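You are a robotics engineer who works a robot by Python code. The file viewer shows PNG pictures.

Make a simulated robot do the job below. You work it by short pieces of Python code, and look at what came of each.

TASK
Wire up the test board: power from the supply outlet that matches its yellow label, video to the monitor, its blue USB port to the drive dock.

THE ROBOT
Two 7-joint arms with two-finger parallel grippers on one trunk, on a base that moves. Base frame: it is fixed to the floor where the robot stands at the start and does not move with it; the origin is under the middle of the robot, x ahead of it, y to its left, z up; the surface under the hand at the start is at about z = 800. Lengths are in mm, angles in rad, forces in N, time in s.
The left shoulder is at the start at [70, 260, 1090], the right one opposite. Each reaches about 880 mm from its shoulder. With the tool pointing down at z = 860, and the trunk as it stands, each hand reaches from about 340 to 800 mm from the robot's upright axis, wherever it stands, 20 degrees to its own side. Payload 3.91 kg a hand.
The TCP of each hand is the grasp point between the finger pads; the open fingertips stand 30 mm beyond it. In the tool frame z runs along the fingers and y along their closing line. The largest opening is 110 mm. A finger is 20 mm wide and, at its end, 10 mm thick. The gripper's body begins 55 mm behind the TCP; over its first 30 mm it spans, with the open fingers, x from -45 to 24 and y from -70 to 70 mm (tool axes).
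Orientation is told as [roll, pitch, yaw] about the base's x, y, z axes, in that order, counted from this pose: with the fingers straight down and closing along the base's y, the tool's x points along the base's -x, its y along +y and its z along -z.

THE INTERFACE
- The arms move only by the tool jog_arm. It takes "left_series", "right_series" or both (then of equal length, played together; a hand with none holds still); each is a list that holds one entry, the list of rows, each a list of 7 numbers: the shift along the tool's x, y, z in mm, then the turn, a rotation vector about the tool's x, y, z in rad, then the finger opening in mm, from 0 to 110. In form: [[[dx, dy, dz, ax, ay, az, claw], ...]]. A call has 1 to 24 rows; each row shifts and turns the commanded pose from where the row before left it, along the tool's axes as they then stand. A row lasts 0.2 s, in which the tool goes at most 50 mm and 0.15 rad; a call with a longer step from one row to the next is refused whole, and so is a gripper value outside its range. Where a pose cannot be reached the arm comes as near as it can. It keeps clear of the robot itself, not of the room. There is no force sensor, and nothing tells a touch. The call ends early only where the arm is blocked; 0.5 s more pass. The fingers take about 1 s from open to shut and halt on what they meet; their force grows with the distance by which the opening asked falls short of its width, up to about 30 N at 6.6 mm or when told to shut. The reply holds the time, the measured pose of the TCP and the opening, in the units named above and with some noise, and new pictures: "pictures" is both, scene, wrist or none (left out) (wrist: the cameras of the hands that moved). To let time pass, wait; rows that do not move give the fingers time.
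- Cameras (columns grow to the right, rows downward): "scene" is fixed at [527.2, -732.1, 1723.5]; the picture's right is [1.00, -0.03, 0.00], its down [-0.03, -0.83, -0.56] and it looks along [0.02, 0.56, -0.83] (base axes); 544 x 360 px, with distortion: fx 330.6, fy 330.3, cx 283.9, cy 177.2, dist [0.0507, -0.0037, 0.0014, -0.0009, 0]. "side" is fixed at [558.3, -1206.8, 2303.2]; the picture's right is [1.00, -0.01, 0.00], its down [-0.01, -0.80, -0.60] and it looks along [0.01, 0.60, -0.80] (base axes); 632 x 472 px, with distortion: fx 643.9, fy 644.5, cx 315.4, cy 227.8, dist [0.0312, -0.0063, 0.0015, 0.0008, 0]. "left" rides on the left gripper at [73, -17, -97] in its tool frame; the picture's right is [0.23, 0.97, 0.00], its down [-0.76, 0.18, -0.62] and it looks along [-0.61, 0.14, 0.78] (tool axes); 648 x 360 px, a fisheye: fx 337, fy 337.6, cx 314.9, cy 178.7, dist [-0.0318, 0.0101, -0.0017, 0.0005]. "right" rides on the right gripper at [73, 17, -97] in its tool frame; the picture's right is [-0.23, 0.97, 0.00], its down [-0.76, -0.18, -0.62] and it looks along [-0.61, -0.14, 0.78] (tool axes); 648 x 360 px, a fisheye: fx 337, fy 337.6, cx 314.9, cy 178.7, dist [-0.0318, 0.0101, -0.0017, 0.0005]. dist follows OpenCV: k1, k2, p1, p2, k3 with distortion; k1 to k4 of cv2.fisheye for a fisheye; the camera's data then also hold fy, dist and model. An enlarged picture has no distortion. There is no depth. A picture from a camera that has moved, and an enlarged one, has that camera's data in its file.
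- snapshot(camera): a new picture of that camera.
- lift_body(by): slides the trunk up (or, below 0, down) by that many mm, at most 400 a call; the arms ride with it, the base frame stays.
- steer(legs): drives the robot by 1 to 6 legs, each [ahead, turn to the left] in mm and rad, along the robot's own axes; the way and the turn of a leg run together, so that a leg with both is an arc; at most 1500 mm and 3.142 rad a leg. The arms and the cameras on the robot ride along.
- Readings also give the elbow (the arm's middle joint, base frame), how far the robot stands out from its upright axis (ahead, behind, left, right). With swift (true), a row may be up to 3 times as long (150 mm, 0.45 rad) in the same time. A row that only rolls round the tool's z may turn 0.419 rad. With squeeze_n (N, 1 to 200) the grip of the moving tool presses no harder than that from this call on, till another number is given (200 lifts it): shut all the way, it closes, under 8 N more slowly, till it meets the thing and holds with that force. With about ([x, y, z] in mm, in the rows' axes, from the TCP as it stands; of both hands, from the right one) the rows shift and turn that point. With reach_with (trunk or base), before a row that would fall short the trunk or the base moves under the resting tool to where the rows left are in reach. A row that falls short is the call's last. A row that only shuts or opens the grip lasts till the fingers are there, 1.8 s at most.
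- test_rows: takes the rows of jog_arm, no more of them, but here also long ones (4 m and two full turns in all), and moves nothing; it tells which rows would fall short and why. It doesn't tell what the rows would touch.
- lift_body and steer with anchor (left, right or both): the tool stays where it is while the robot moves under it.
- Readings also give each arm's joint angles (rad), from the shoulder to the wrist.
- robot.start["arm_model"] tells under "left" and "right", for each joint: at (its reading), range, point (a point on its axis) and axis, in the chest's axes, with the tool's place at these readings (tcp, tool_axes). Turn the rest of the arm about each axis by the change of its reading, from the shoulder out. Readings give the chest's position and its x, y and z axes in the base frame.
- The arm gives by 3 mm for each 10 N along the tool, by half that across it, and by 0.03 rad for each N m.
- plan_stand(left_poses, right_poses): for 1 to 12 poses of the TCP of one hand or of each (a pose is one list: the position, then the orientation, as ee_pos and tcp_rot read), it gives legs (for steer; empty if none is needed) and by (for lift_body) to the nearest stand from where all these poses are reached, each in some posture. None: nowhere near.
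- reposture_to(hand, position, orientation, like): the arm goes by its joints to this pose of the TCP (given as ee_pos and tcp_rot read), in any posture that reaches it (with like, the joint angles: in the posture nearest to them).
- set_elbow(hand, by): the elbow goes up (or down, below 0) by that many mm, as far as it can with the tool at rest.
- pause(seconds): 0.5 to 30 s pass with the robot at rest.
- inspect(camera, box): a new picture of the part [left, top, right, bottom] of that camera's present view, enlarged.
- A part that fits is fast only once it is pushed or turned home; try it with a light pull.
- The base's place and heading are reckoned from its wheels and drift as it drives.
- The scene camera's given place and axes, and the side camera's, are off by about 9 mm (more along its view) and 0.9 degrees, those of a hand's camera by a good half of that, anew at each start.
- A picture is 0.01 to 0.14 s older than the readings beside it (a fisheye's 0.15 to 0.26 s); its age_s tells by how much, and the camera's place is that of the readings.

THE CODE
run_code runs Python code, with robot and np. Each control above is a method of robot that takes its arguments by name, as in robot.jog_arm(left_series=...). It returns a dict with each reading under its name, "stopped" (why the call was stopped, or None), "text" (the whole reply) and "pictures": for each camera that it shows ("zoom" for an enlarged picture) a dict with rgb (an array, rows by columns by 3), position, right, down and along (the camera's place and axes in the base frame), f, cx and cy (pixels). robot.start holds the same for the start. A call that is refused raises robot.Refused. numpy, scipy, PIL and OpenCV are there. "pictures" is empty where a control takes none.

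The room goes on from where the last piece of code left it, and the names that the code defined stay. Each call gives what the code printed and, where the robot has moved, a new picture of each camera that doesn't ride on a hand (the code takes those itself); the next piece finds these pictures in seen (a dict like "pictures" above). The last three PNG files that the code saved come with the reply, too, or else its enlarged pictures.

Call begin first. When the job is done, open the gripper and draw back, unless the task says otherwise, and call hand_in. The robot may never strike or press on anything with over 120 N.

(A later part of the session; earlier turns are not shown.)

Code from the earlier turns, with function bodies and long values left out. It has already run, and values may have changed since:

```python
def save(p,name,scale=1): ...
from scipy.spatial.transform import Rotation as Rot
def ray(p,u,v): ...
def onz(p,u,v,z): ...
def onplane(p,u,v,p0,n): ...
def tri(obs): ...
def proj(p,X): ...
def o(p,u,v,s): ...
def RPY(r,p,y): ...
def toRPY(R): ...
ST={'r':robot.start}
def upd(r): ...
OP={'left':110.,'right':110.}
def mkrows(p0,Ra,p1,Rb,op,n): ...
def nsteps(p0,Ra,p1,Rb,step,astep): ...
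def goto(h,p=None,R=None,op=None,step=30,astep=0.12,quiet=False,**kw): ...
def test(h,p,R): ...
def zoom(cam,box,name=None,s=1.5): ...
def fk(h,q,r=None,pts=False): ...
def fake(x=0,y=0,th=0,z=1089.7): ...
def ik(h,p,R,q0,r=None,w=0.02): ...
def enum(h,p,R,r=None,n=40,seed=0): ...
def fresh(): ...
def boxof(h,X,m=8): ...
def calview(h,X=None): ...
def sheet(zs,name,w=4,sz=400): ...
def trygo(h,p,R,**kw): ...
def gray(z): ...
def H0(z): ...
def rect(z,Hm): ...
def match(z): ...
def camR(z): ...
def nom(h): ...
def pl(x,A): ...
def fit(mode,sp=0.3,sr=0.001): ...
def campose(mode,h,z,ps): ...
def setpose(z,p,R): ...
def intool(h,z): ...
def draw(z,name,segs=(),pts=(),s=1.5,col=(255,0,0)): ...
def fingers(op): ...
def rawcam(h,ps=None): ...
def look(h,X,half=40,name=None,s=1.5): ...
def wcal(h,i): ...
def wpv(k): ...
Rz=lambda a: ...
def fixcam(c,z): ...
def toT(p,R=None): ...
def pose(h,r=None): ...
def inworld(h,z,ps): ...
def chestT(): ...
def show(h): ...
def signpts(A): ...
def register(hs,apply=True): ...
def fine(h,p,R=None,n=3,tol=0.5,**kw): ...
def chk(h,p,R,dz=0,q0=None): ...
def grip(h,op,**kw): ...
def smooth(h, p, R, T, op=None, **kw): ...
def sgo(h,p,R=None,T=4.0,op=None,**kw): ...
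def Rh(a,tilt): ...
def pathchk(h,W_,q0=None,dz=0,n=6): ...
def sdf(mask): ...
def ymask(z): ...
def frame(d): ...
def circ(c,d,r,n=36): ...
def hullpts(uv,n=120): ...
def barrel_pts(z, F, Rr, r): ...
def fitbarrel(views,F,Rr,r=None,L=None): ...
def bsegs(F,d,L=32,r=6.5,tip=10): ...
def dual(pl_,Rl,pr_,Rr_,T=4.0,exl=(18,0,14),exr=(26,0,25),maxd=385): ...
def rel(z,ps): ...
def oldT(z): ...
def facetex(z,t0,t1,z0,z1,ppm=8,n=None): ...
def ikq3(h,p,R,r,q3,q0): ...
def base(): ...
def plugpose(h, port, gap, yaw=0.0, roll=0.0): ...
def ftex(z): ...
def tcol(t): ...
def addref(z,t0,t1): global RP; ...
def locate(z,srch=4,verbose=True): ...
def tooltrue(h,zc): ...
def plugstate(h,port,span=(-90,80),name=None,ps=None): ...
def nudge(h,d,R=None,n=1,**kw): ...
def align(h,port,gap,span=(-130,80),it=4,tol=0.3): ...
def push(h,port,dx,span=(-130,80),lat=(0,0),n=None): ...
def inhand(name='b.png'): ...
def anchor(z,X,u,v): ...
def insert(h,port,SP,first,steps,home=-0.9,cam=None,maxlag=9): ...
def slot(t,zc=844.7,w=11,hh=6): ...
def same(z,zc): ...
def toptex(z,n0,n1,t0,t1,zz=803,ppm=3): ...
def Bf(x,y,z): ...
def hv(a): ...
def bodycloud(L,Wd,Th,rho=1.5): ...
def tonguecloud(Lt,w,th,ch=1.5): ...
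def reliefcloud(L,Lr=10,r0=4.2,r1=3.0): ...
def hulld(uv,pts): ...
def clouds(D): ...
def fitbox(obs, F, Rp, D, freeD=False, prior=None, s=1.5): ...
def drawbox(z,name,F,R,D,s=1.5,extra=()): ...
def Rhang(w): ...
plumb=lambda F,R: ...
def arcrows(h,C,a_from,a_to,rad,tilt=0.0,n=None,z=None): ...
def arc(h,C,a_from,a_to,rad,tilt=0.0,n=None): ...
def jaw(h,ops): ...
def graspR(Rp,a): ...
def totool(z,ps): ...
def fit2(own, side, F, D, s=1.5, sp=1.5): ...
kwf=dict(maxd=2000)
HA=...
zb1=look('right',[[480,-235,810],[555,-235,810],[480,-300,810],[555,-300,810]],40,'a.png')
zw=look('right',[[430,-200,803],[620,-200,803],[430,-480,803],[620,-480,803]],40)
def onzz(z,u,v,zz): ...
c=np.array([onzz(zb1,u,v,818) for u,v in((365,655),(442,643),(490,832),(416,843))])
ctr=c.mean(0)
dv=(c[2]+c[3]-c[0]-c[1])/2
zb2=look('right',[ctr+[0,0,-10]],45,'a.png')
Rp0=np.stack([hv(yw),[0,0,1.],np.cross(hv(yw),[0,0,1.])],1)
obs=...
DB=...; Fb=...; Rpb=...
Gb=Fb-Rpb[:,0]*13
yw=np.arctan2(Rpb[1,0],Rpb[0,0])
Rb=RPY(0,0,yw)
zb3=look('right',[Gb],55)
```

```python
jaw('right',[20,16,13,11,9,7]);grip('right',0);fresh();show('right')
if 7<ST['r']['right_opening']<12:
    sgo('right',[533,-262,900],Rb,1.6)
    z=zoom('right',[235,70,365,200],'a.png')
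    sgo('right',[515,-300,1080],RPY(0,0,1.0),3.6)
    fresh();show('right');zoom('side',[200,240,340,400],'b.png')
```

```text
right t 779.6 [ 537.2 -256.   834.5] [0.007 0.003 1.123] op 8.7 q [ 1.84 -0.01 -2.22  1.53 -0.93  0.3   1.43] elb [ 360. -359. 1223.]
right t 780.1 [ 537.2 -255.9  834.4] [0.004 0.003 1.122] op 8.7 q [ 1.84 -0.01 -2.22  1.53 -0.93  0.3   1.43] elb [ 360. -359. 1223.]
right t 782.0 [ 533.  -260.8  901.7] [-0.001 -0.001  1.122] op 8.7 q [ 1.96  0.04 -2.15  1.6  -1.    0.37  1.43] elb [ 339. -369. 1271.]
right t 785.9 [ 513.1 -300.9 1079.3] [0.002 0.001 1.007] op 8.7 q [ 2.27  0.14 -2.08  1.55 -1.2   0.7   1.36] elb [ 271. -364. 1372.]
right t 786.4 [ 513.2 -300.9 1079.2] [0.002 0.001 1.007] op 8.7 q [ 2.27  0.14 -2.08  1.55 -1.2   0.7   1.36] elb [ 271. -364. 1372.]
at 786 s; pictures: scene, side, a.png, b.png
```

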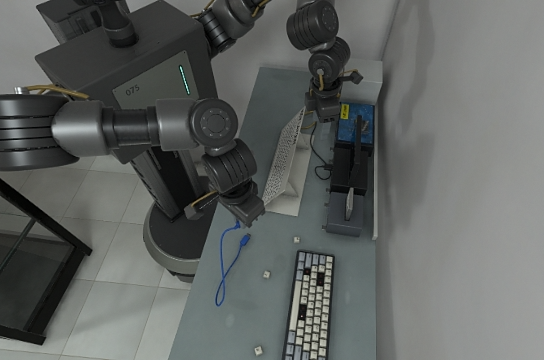

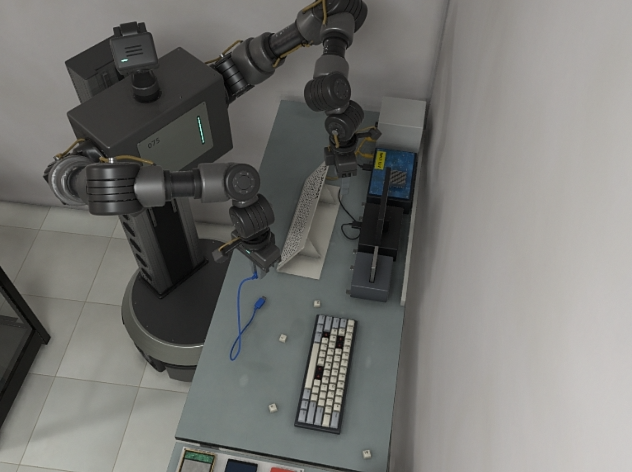

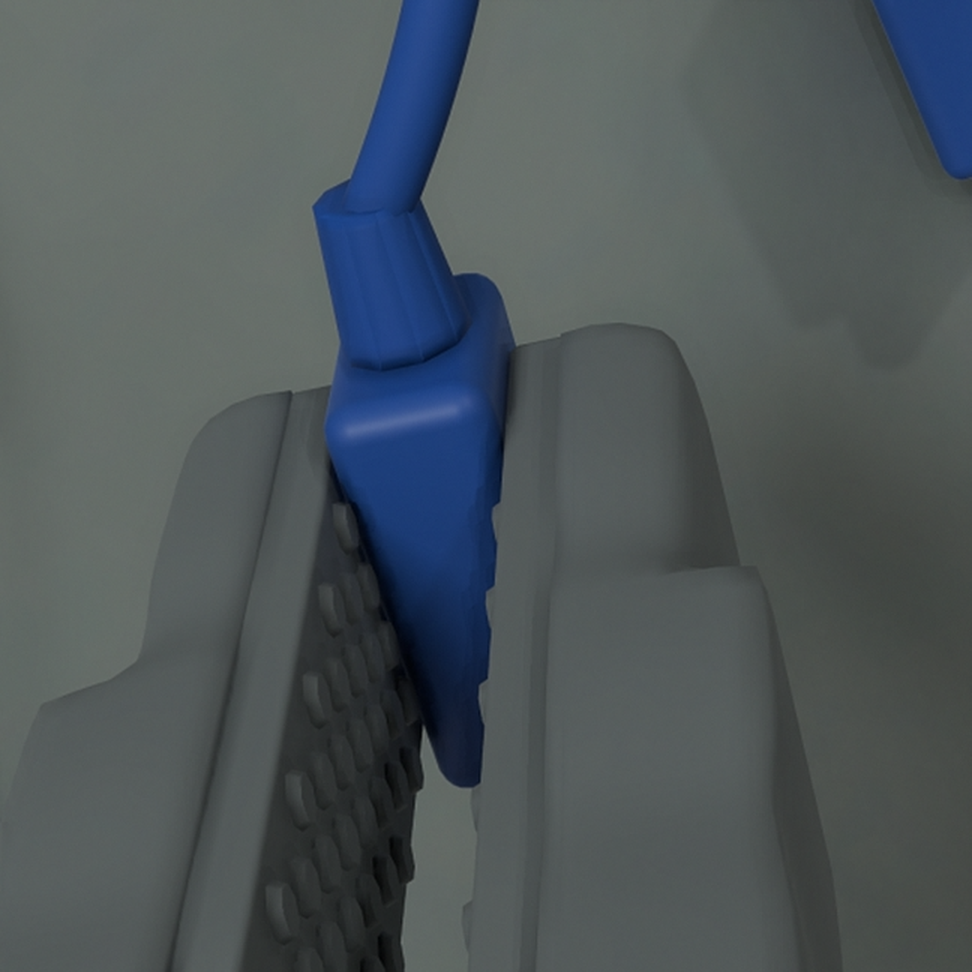

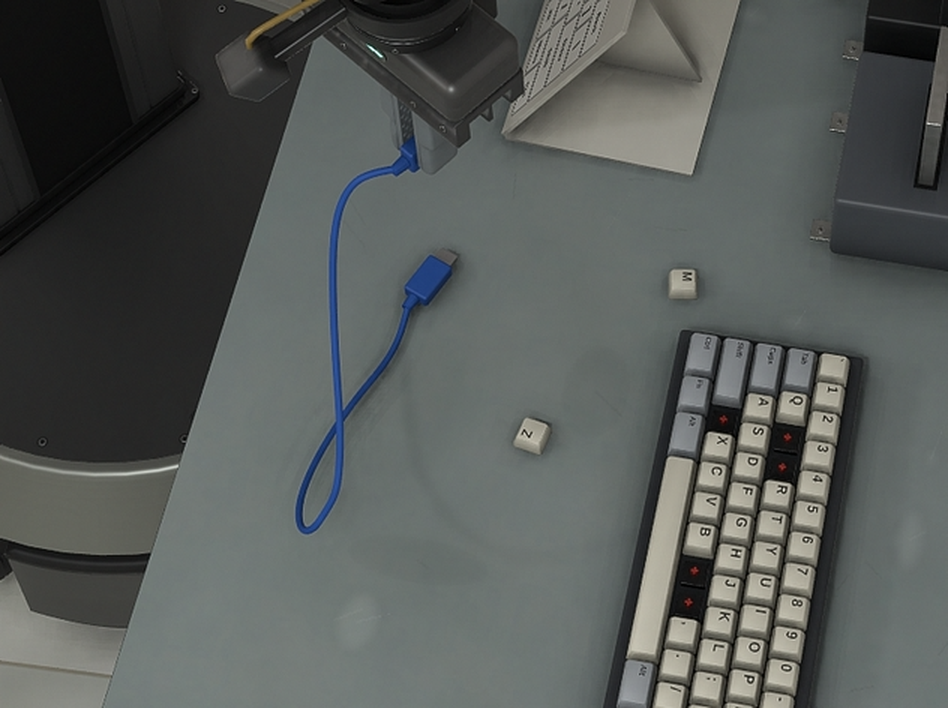

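```python
sgo('right',[520,-400,1010],RPY(0,0,0.9),2.4)
sgo('right',[520,-415,900],RPY(0,0,0.8),3.0)
robot.pause(seconds=1);fresh()
zoom('side',[190,280,330,440],'a.png');save(robot.snapshot(camera='right')['pictures']['right'],'b.png',1.5)
```

```text
right t 789.1 [ 521.1 -400.3 1009. ] [-0.004  0.005  0.9  ] op 8.7 q [ 2.13  0.22 -2.24  1.42 -1.13  0.61  1.25] elb [ 277. -410. 1324.]
right t 792.4 [ 520.4 -414.1  900.9] [ 0.004 -0.006  0.799] op 8.7 q [ 1.91  0.27 -2.2   1.41 -1.09  0.41  1.34] elb [ 289. -438. 1250.]
at 794 s; pictures: scene, side, a.png, b.png
```

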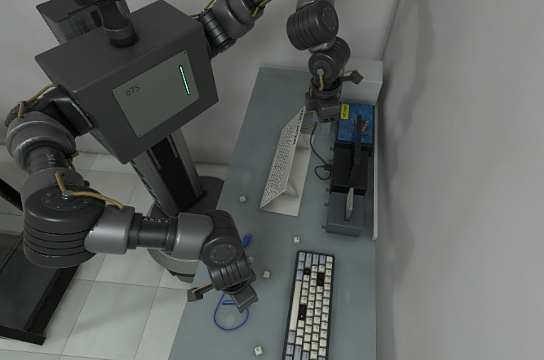

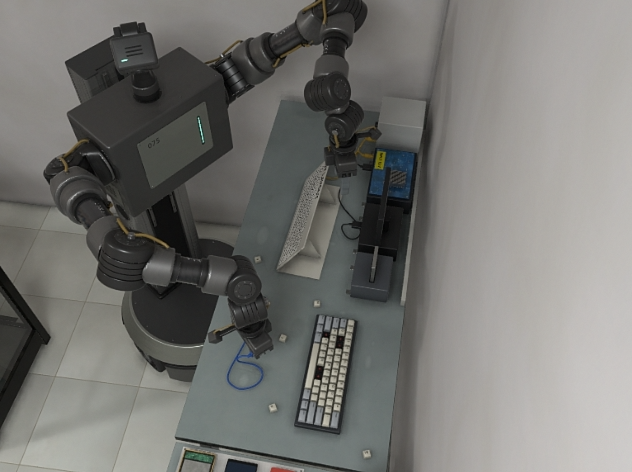

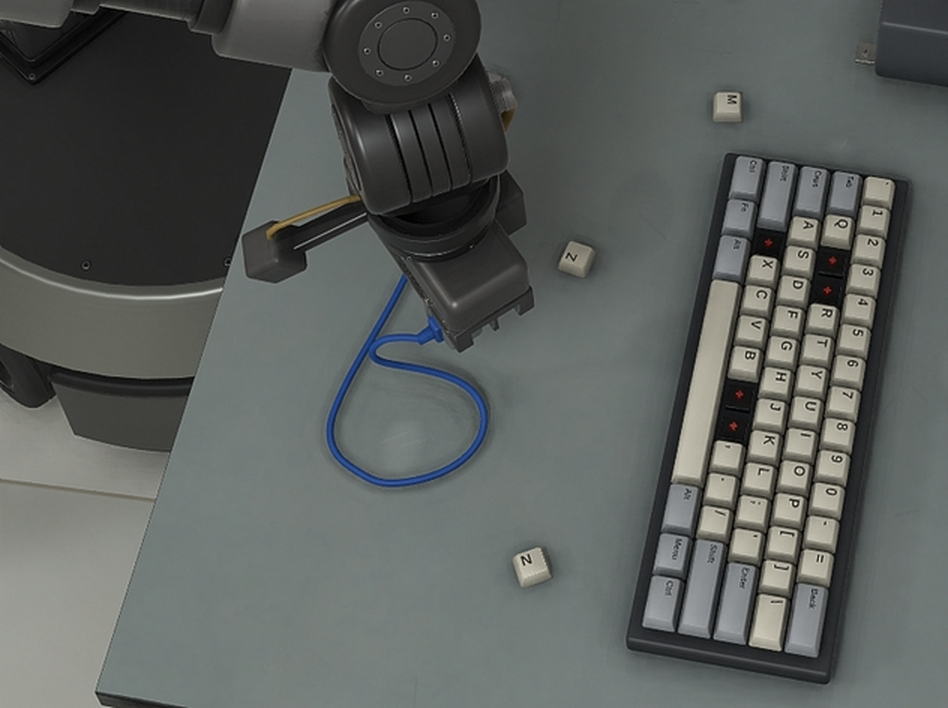

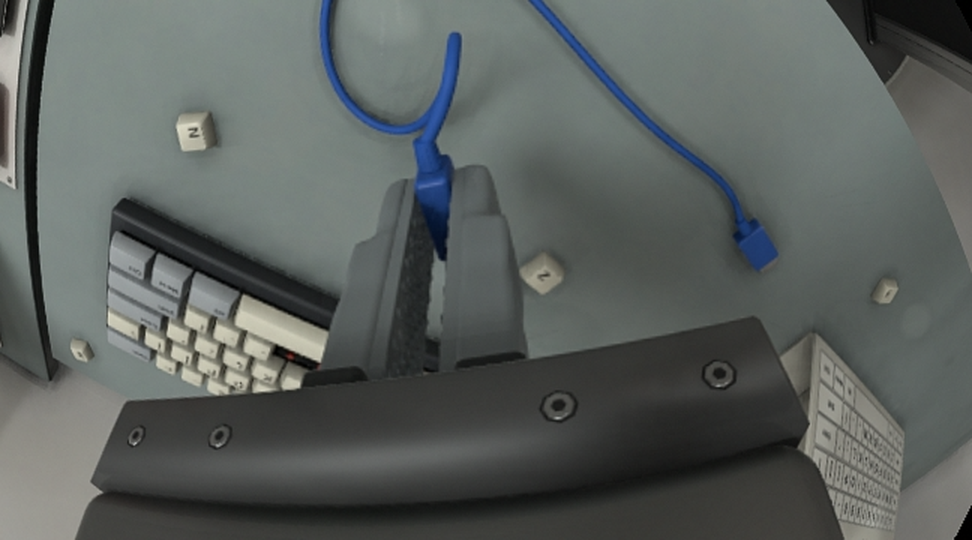

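```python
Rl=RPY(-0.6,0,1.1);Cp=np.array([517,-378,0.])
def at(z): 
    p=Cp-Rl[:,2]*24.1;p[2]=z;return p
print(at(836),test('right',at(870),Rl))
sgo('right',at(870),Rl,2.6)
sgo('right',at(842),Rl,1.6);fresh()
z=zoom('right',[205,50,385,230],'a.png');zoom('side',[200,290,300,390],'b.png');show('right')
```

```text
[ 504.873 -371.828  836.   ] every row is in reach
right t 796.6 [ 504.  -372.   871.1] [-0.597  0.005  1.093] op 8.7 q [ 1.86  0.38 -2.18  2.01 -0.95 -0.55  1.45] elb [ 266. -467. 1232.]
right t 798.6 [ 505.1 -372.   841.7] [-0.603  0.     1.098] op 8.7 q [ 1.79  0.38 -2.19  1.98 -0.9  -0.61  1.39] elb [ 267. -471. 1201.]
right t 799.1 [ 505.  -372.1  841.6] [-0.603  0.     1.098] op 8.7 q [ 1.79  0.38 -2.19  1.98 -0.9  -0.61  1.39] elb [ 266. -474. 1200.]
at 799 s; pictures: scene, side, a.png, b.png
```

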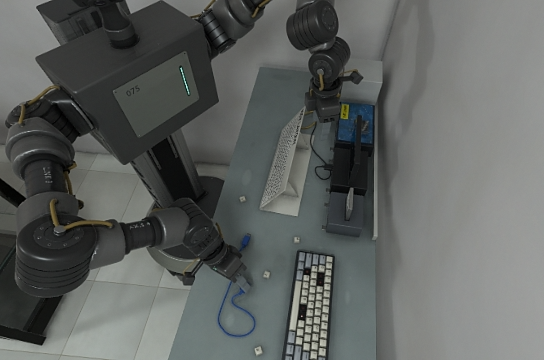

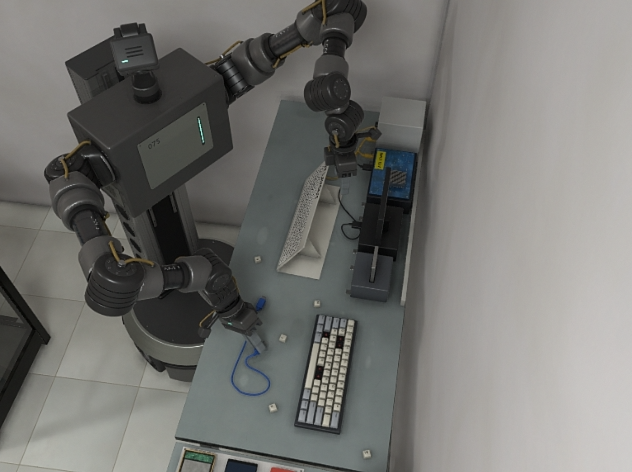

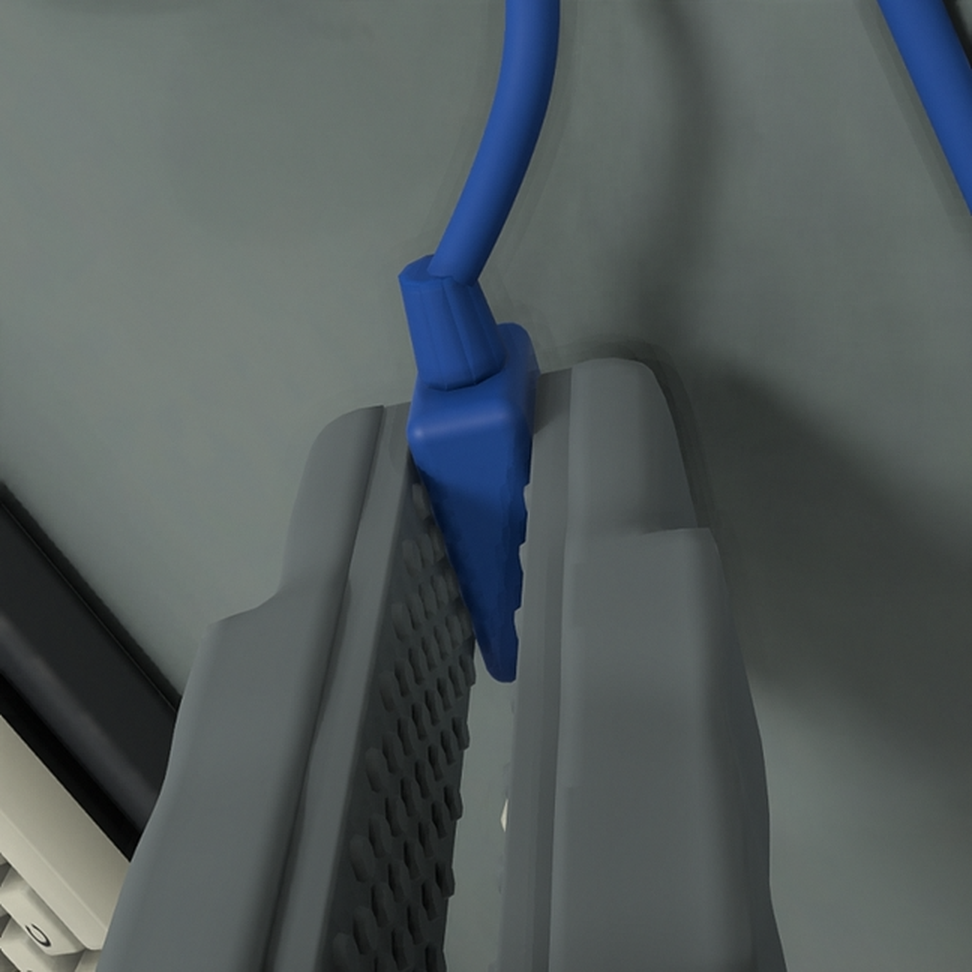

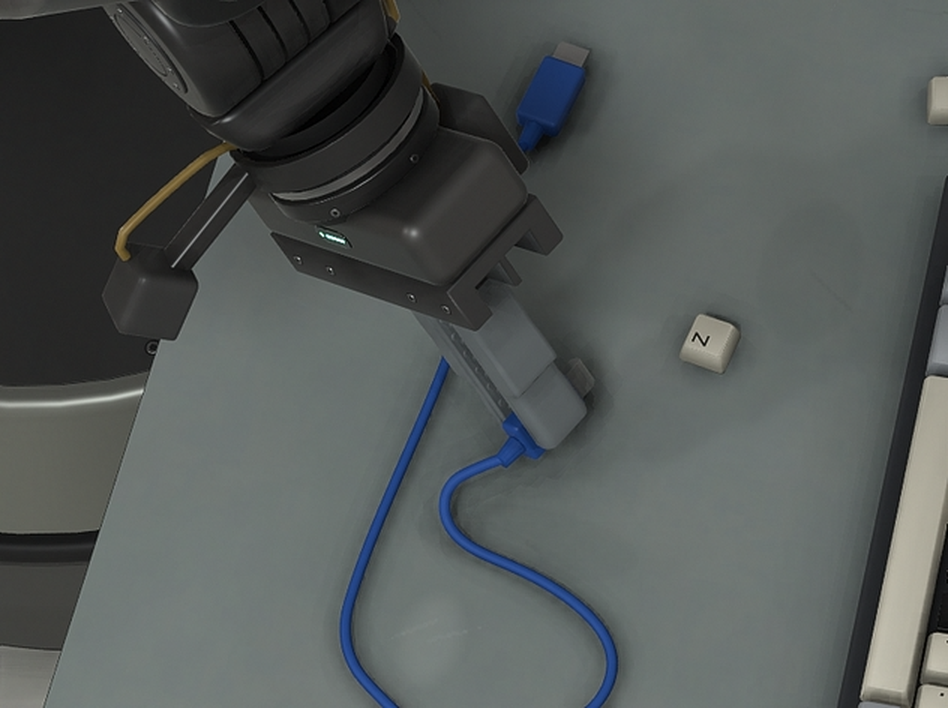

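```python
sgo('right',at(836),Rl,0.8)
jaw('right',[9,11,13,14]);robot.pause(seconds=0.6);fresh();show('right')
z1=zoom('right',[205,50,385,230])
p=pose('right')[0]
sgo('right',p-Rl[:,2]*10+[-4.5,2.3,0],Rl,1.6)
z2=zoom('right',[205,50,385,230])
sgo('right',p-Rl[:,2]*45+[-6,3,0],Rl,1.8)
OP['right']=40
sgo('right',[508,-385,900],RPY(0,0,1.1),2.0)
robot.pause(seconds=0.6);fresh()
zc1=look('right',[[505,-372,805]],45,'a.png');sheet([z1,z2],'b.png',2,500);zoom('side',[200,290,300,410],'c.png')
```

```text
right t 800.5 [ 504.4 -371.4  834.7] [-0.605  0.     1.102] op 8.7 q [ 1.75  0.39 -2.17  1.96 -0.91 -0.63  1.37] elb [ 268. -479. 1191.]
right t 803.2 [ 504.1 -371.4  834.9] [-0.597 -0.001  1.102] op 14.2 q [ 1.75  0.39 -2.16  1.96 -0.91 -0.62  1.36] elb [ 268. -475. 1189.]
right t 804.9 [ 495.8 -366.8  845.5] [-0.597 -0.002  1.102] op 14.2 q [ 1.77  0.4  -2.16  2.01 -0.95 -0.63  1.41] elb [ 263. -473. 1200.]
right t 806.9 [ 474.3 -356.6  871.4] [-0.605 -0.001  1.1  ] op 14.2 q [ 1.84  0.39 -2.16  2.13 -1.02 -0.64  1.55] elb [ 264. -472. 1225.]
right t 809.4 [ 508.4 -385.   899. ] [ 0.003 -0.001  1.102] op 40.1 q [ 1.9   0.28 -2.13  1.52 -1.12  0.34  1.12] elb [ 289. -442. 1246.]
at 810 s; pictures: scene, side, a.png, b.png, c.png
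```

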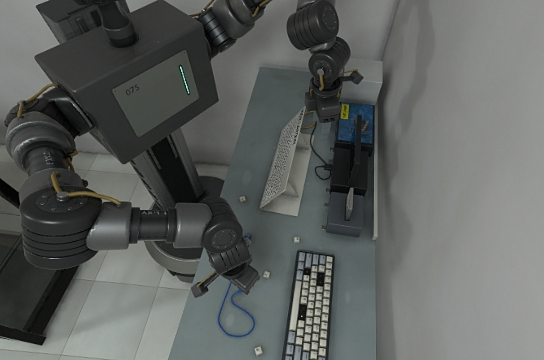

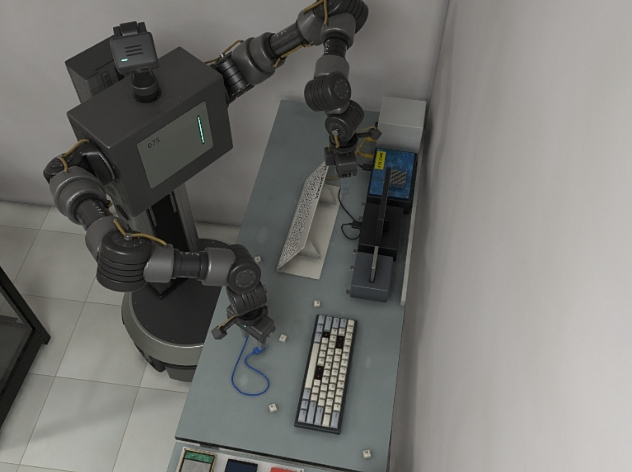

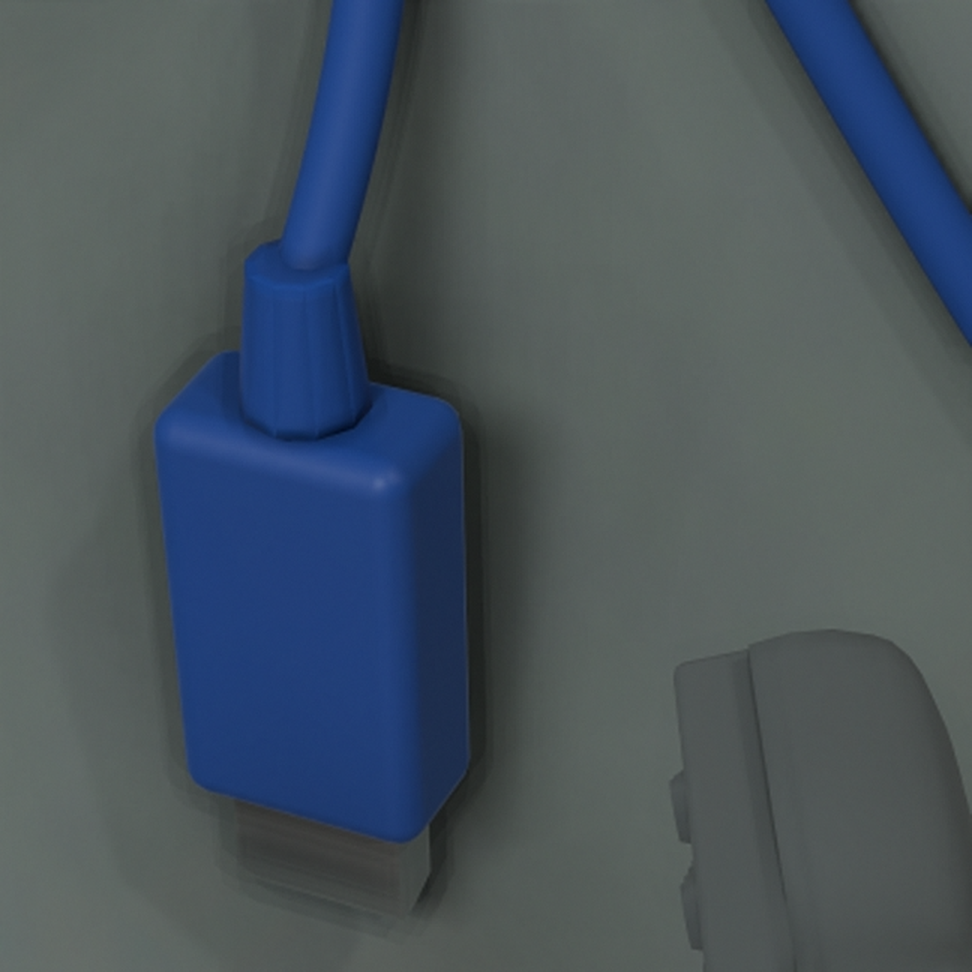

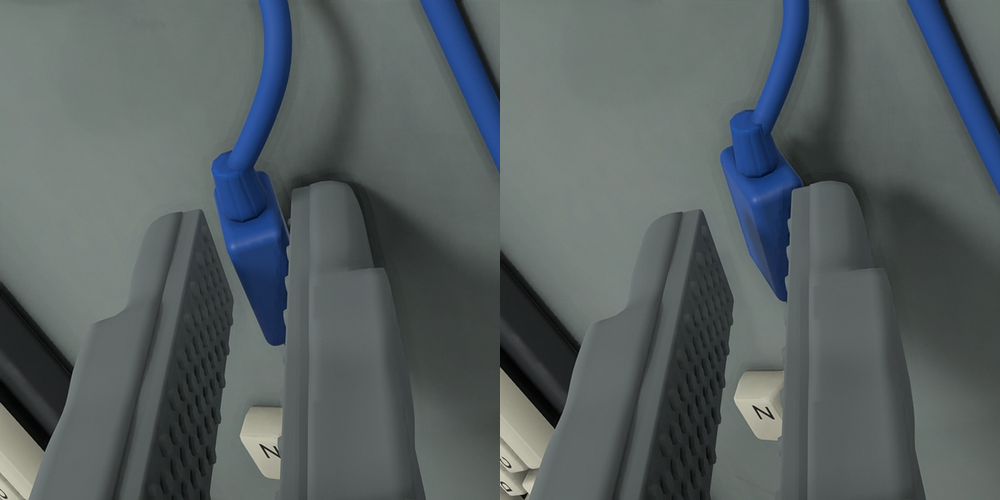

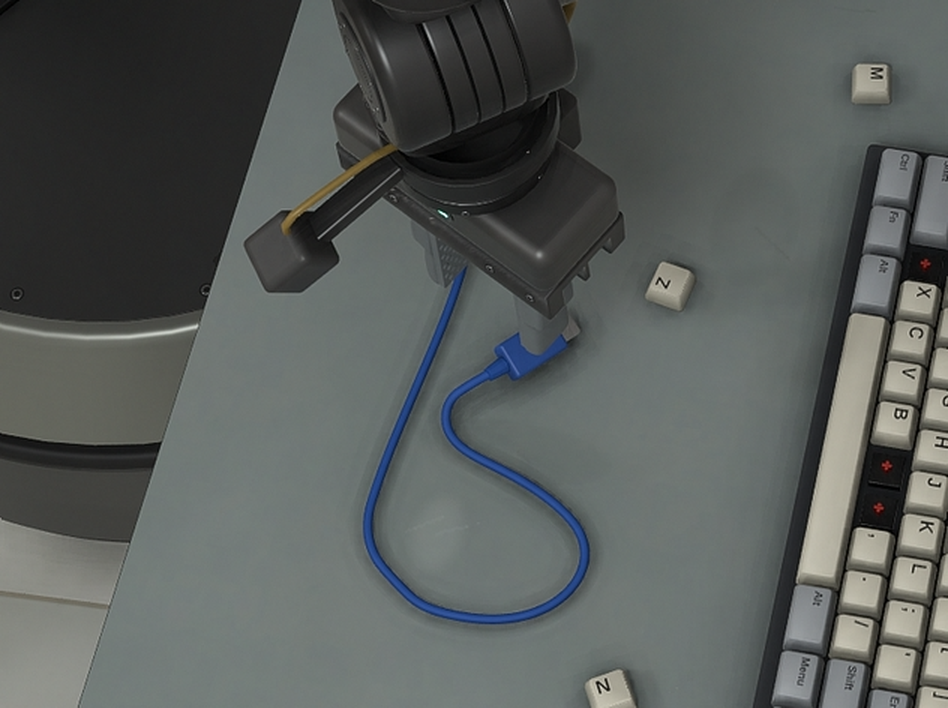

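```python
robot.pause(seconds=3);fresh()
zc1b=look('right',[[505,-372,805]],45,'a.png')
sgo('right',[545,-395,880],RPY(0,0,1.9),2.4);robot.pause(seconds=0.6);fresh()
zc2=look('right',[[513,-375,805]],45,'b.png')
```

```text
right t 816.8 [ 545.9 -396.1  881.1] [0.001 0.004 1.897] op 40.1 q [ 1.86  0.18 -2.22  1.31 -1.06  0.42  0.25] elb [ 319. -416. 1233.]
at 818 s; pictures: scene, side, a.png, b.png
```

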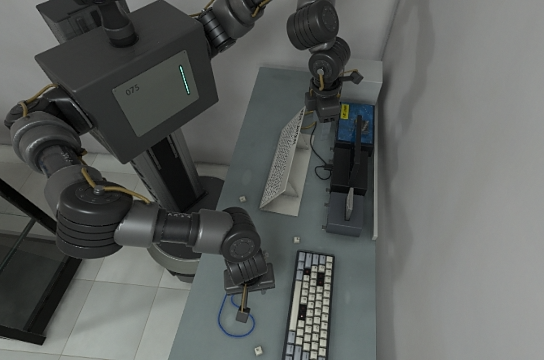

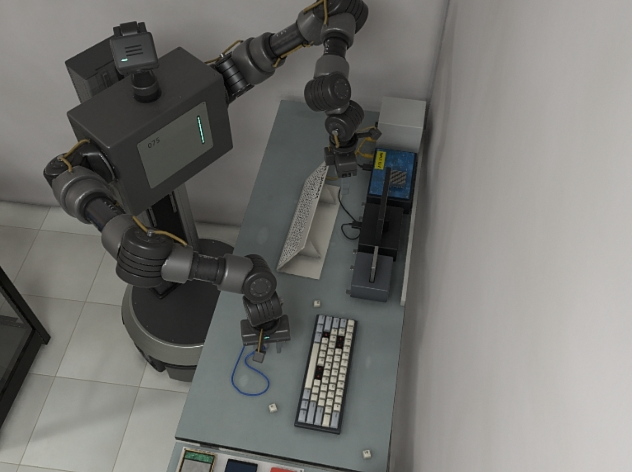

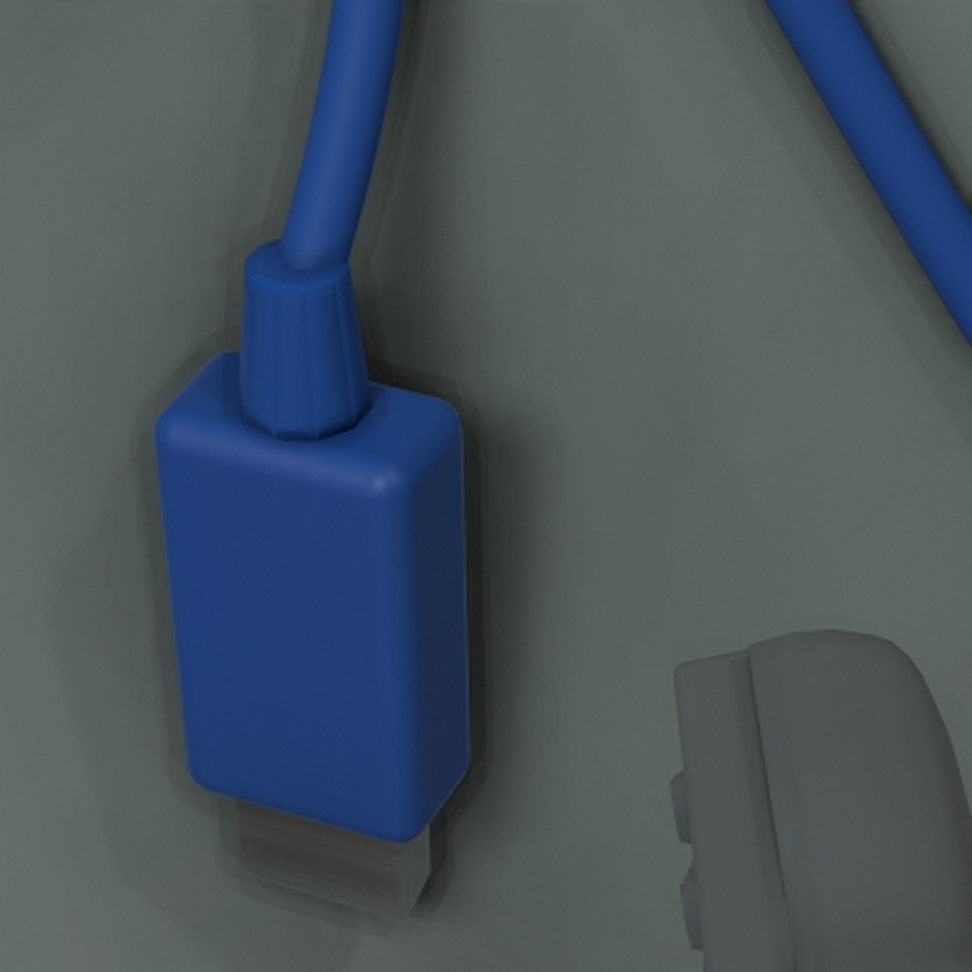

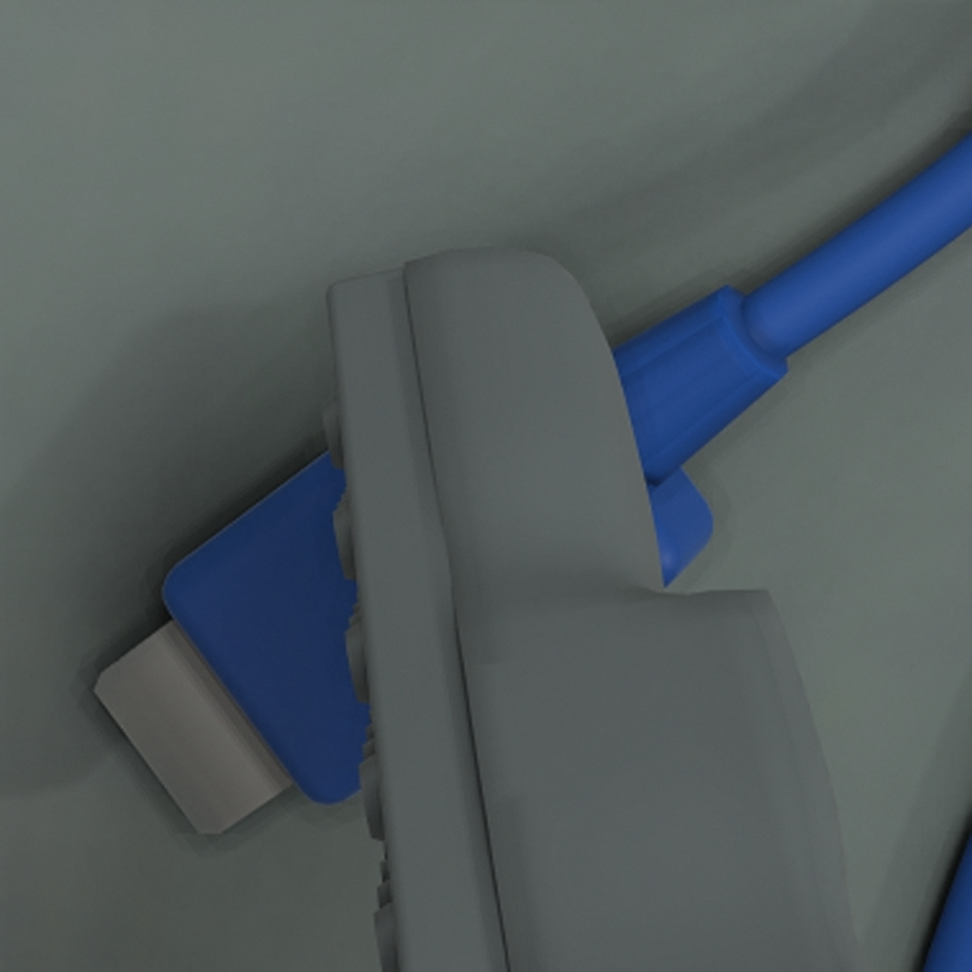

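```python
def flatR(y,roll=0): return Rz(y)@Rot.from_euler('x',roll).as_matrix()
o1=[(zc1b,'b',[(222,352),(190,386),(160,418),(156,440),(172,600),(188,770),(205,790),(300,816),(402,842),(420,834),(445,802),(469,765),(466,600),(462,420),(447,399),(390,386)]),
    (zc1b,'t',[(236,810),(238,860),(280,880),(400,915),(412,910),(430,875),(430,835)])]
o2=[(zc2,'b',[(325,453),(250,508),(172,567),(164,595),(230,690),(305,793),(328,803),(355,793),(670,578),(706,540),(712,520),(685,472)]),
    (zc2,'t',[(170,622),(103,672),(94,690),(145,760),(198,830),(220,833),(285,790)])]
F0=np.array([525,-362,806.])
Fc,Rc,Dc=fitbox(o1,F0,flatR(0.9,0.3),[27.6,18.5,9.6,9,12,4.3])
Fc,Rc,Dc=fitbox(o1+o2,Fc,Rc,[27.6,18.5,9.6,9,12,4.3],freeD=True)
drawbox(zc1b,'a.png',Fc,Rc,Dc);drawbox(zc2,'b.png',Fc,Rc,Dc)
```

```text
F [ 528.04 -361.27  799.85] dir [ 0.617  0.787 -0.003] wide [-0.678  0.533  0.507] D [27.6 18.5  9.6  9.  12.   4.3] rms mm 0.335
F [ 524.1  -365.48  809.83] dir [ 0.621  0.77  -0.148] wide [-0.665  0.617  0.42 ] D [27.32 16.67  9.5   9.43 11.84  4.61] rms mm 0.197
at 818 s; pictures: a.png, b.png
```

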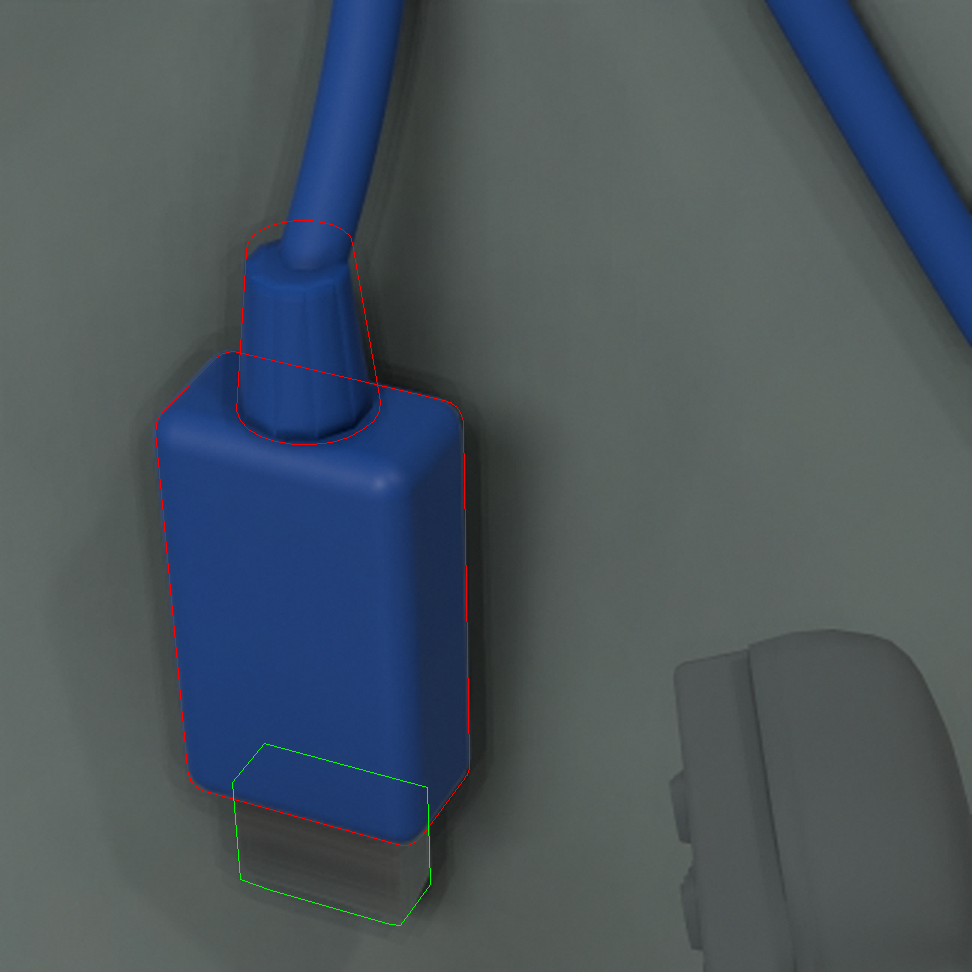

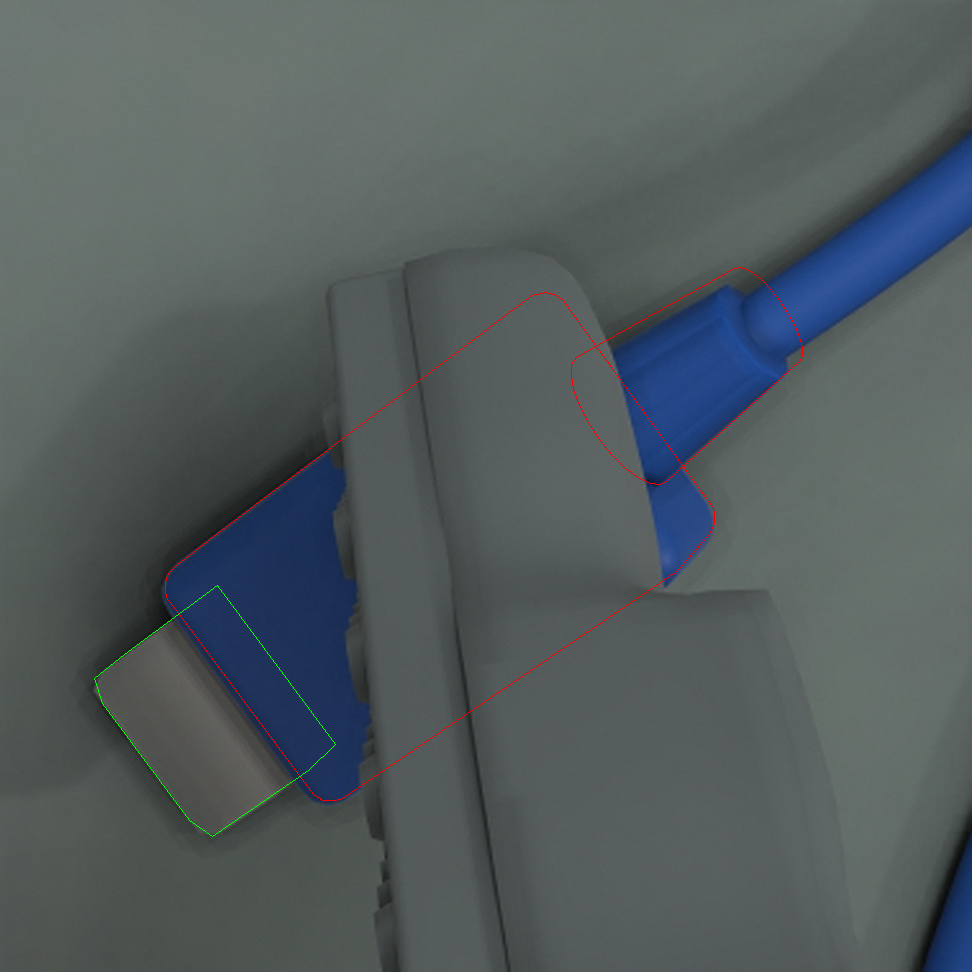

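```python
OP['left']=50;OP['right']=50
sgo('right',[520,-440,960],RPY(0,0,1.4),1.6)
ok=dual([580,-110,1070],RPY(0,0,-3.4+HA),[470,-490,1040],RPY(0,0,1.0),T=3.6,**kwf)
if ok: ok=dual([492,-262,1010],RPY(0,0,1.05),[470,-510,1040],RPY(0,0,1.0),T=3.6,**kwf)
if ok:
    sgo('left',[492,-262,915],RPY(0,0,1.05),1.8);robot.pause(seconds=0.6);fresh()
    zd1=look('left',[[495,-245,805]],45,'a.png');save(robot.snapshot(camera='left')['pictures']['left'],'b.png',1.5)
    zd2=look('right',[[495,-245,805]],25,'c.png')
```

```text
right t 819.8 [ 519.8 -439.3  959.9] [ 0.003 -0.001  1.404] op 50.0 q [ 1.96  0.29 -2.12  1.31 -1.25  0.48  0.58] elb [ 280. -438. 1270.]
left t 823.7 [ 580.  -111.5 1068.3] [-0.005 -0.002  2.313] op 49.8 q [ 2.37  0.15 -2.14  1.79 -0.98  0.68 -0.22] elb [ 566.  133. 1401.]
right t 823.7 [ 468.8 -490.7 1038.1] [-0.004 -0.004  1.001] op 50.0 q [ 2.16  0.41 -2.22  1.36 -1.29  0.6   0.86] elb [ 226. -456. 1327.]
span 414
left t 827.7 [ 490.7 -260.9 1011.3] [0.003 0.005 1.053] op 49.8 q [ 2.26 -0.29 -2.2   1.43 -0.79  0.76 -1.27] elb [ 483.  -11. 1355.]
right t 827.7 [ 471.2 -509.8 1040.4] [0.002 0.002 0.993] op 50.0 q [ 2.15  0.39 -2.27  1.28 -1.3   0.64  0.79] elb [ 229. -452. 1324.]
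span 256
left t 830.0 [ 492.8 -262.1  916.8] [-0.002 -0.002  1.043] op 49.8 q [ 1.99 -0.28 -2.12  1.4  -0.97  0.5  -1.38] elb [ 524.  -35. 1274.]
at 831 s; pictures: scene, side, a.png, b.png, c.png
```

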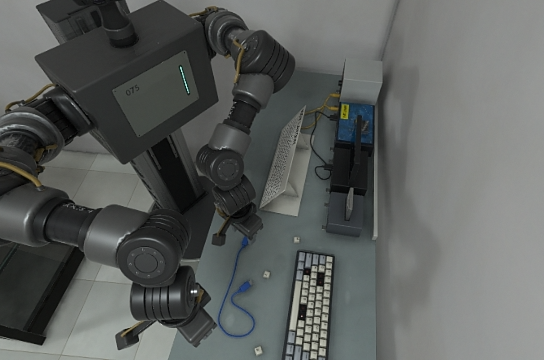

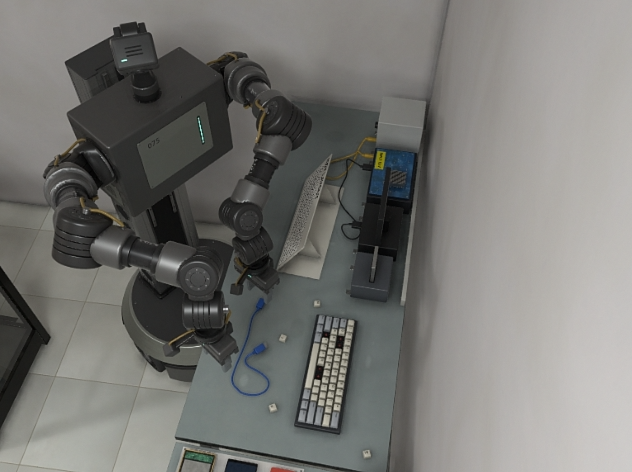

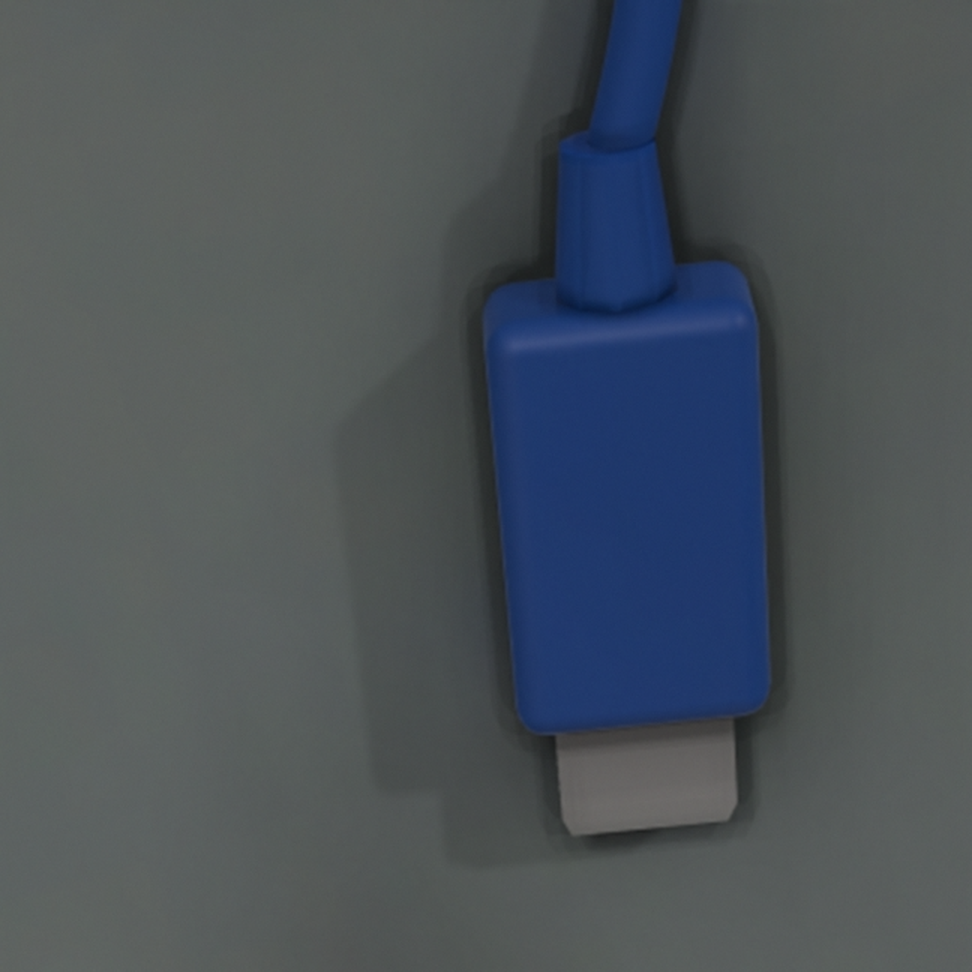

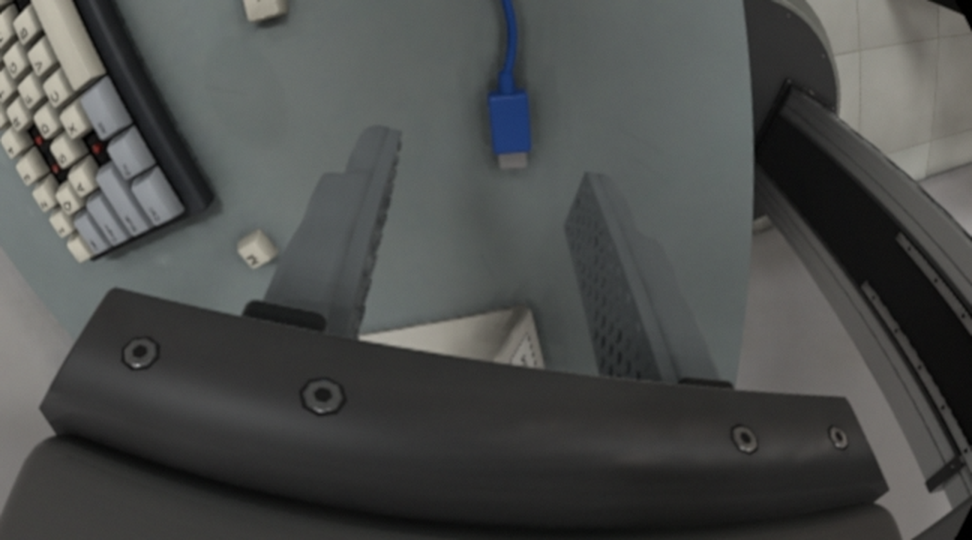

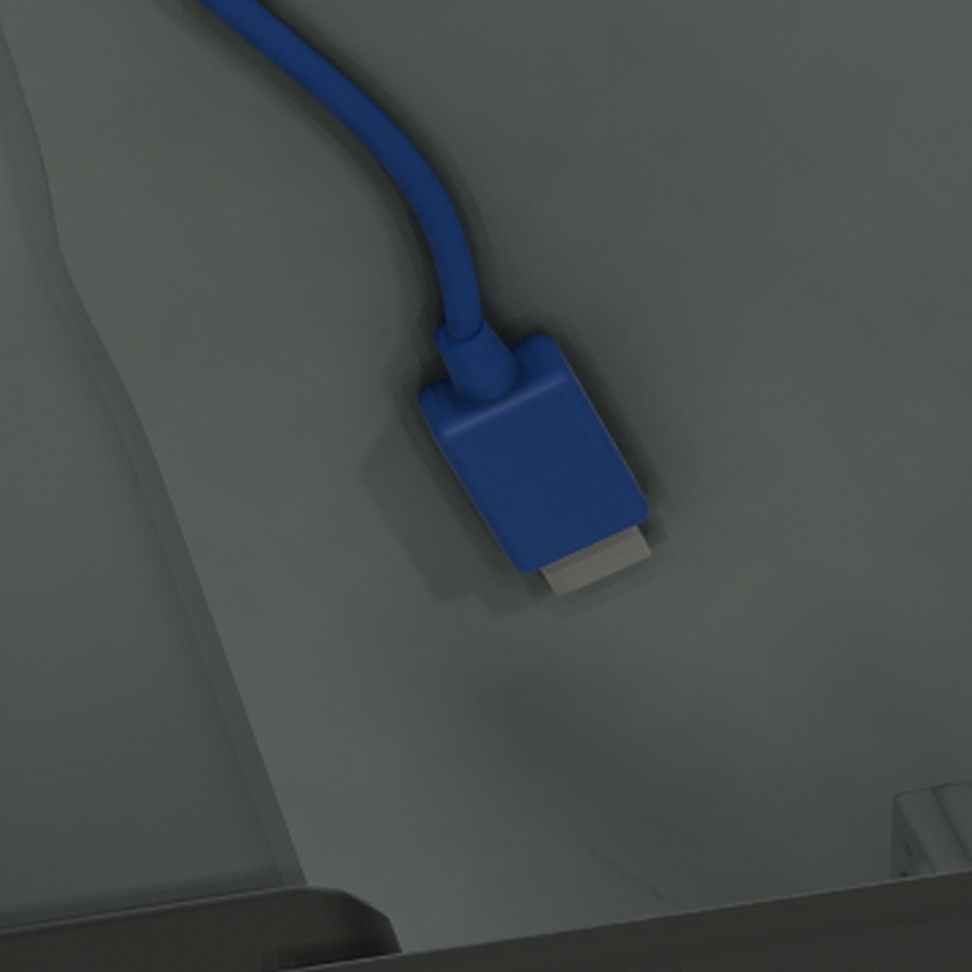

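```python
o1=[(zd1,'b',[(505,284),(545,279),(680,264),(725,261),(745,278),(756,315),(763,500),(769,695),(750,714),(640,724),(540,735),(520,715),(502,520),(484,320),(490,295)]),
    (zd1,'t',[(556,745),(562,818),(575,835),(650,828),(728,820),(737,802),(734,730)])]
o2=[(zd2,'b',[(420,400),(428,385),(440,380),(520,341),(545,335),(556,345),(600,425),(647,508),(640,522),(585,549),(530,572),(515,565),(470,490),(430,425)]),
    (zd2,'t',[(545,576),(558,595),(605,576),(650,553),(641,535)])]
Fd,Rd,Dd=fitbox(o1,np.array([497,-232,806.]),flatR(1.3),[27.6,17,9.5,9,12,4.5],freeD=True,prior=lambda F,R:np.r_[(F[2]-805.8)/0.3,R[2,0]/0.03,R[2,1]/0.03])
Fd2,Rd2,Dd2=fitbox(o1+o2,Fd,Rd,Dd,freeD=True)
drawbox(zd1,'a.png',Fd,Rd,Dd)
yd=np.arctan2(Rd[1,0],Rd[0,0]);Gd=Fd-Rd[:,0]*17.5;print(Gd,yd)
fine('left',[Gd[0],Gd[1],850],RPY(0,0,yd),step=15,n=2,tol=1,op=32)
robot.pause(seconds=0.5);fresh()
zd3=look('left',[Gd],55);drawbox(zd3,'b.png',Fd,Rd,Dd)
```

```text
F [ 488.47 -229.17  805.8 ] dir [ 0.187  0.982 -0.002] wide [-0.982  0.187 -0.007] D [27.55 16.68  9.96  9.62 11.99  4.4 ] rms mm 0.068
F [ 489.14 -229.67  806.79] dir [0.188 0.982 0.006] wide [-0.982  0.188 -0.01 ] D [27.56 17.89  9.43  9.41 13.34  3.31] rms mm 0.764
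[ 485.199 -246.363  805.839] 1.3828384605175954
left t 833.0 [ 486.3 -245.3  849.6] [0.001 0.001 1.383] op 32.0 q [ 1.83 -0.26 -2.1   1.44 -1.    0.32 -1.04] elb [ 545.  -35. 1224.]
at 834 s; pictures: scene, side, a.png, b.png
```

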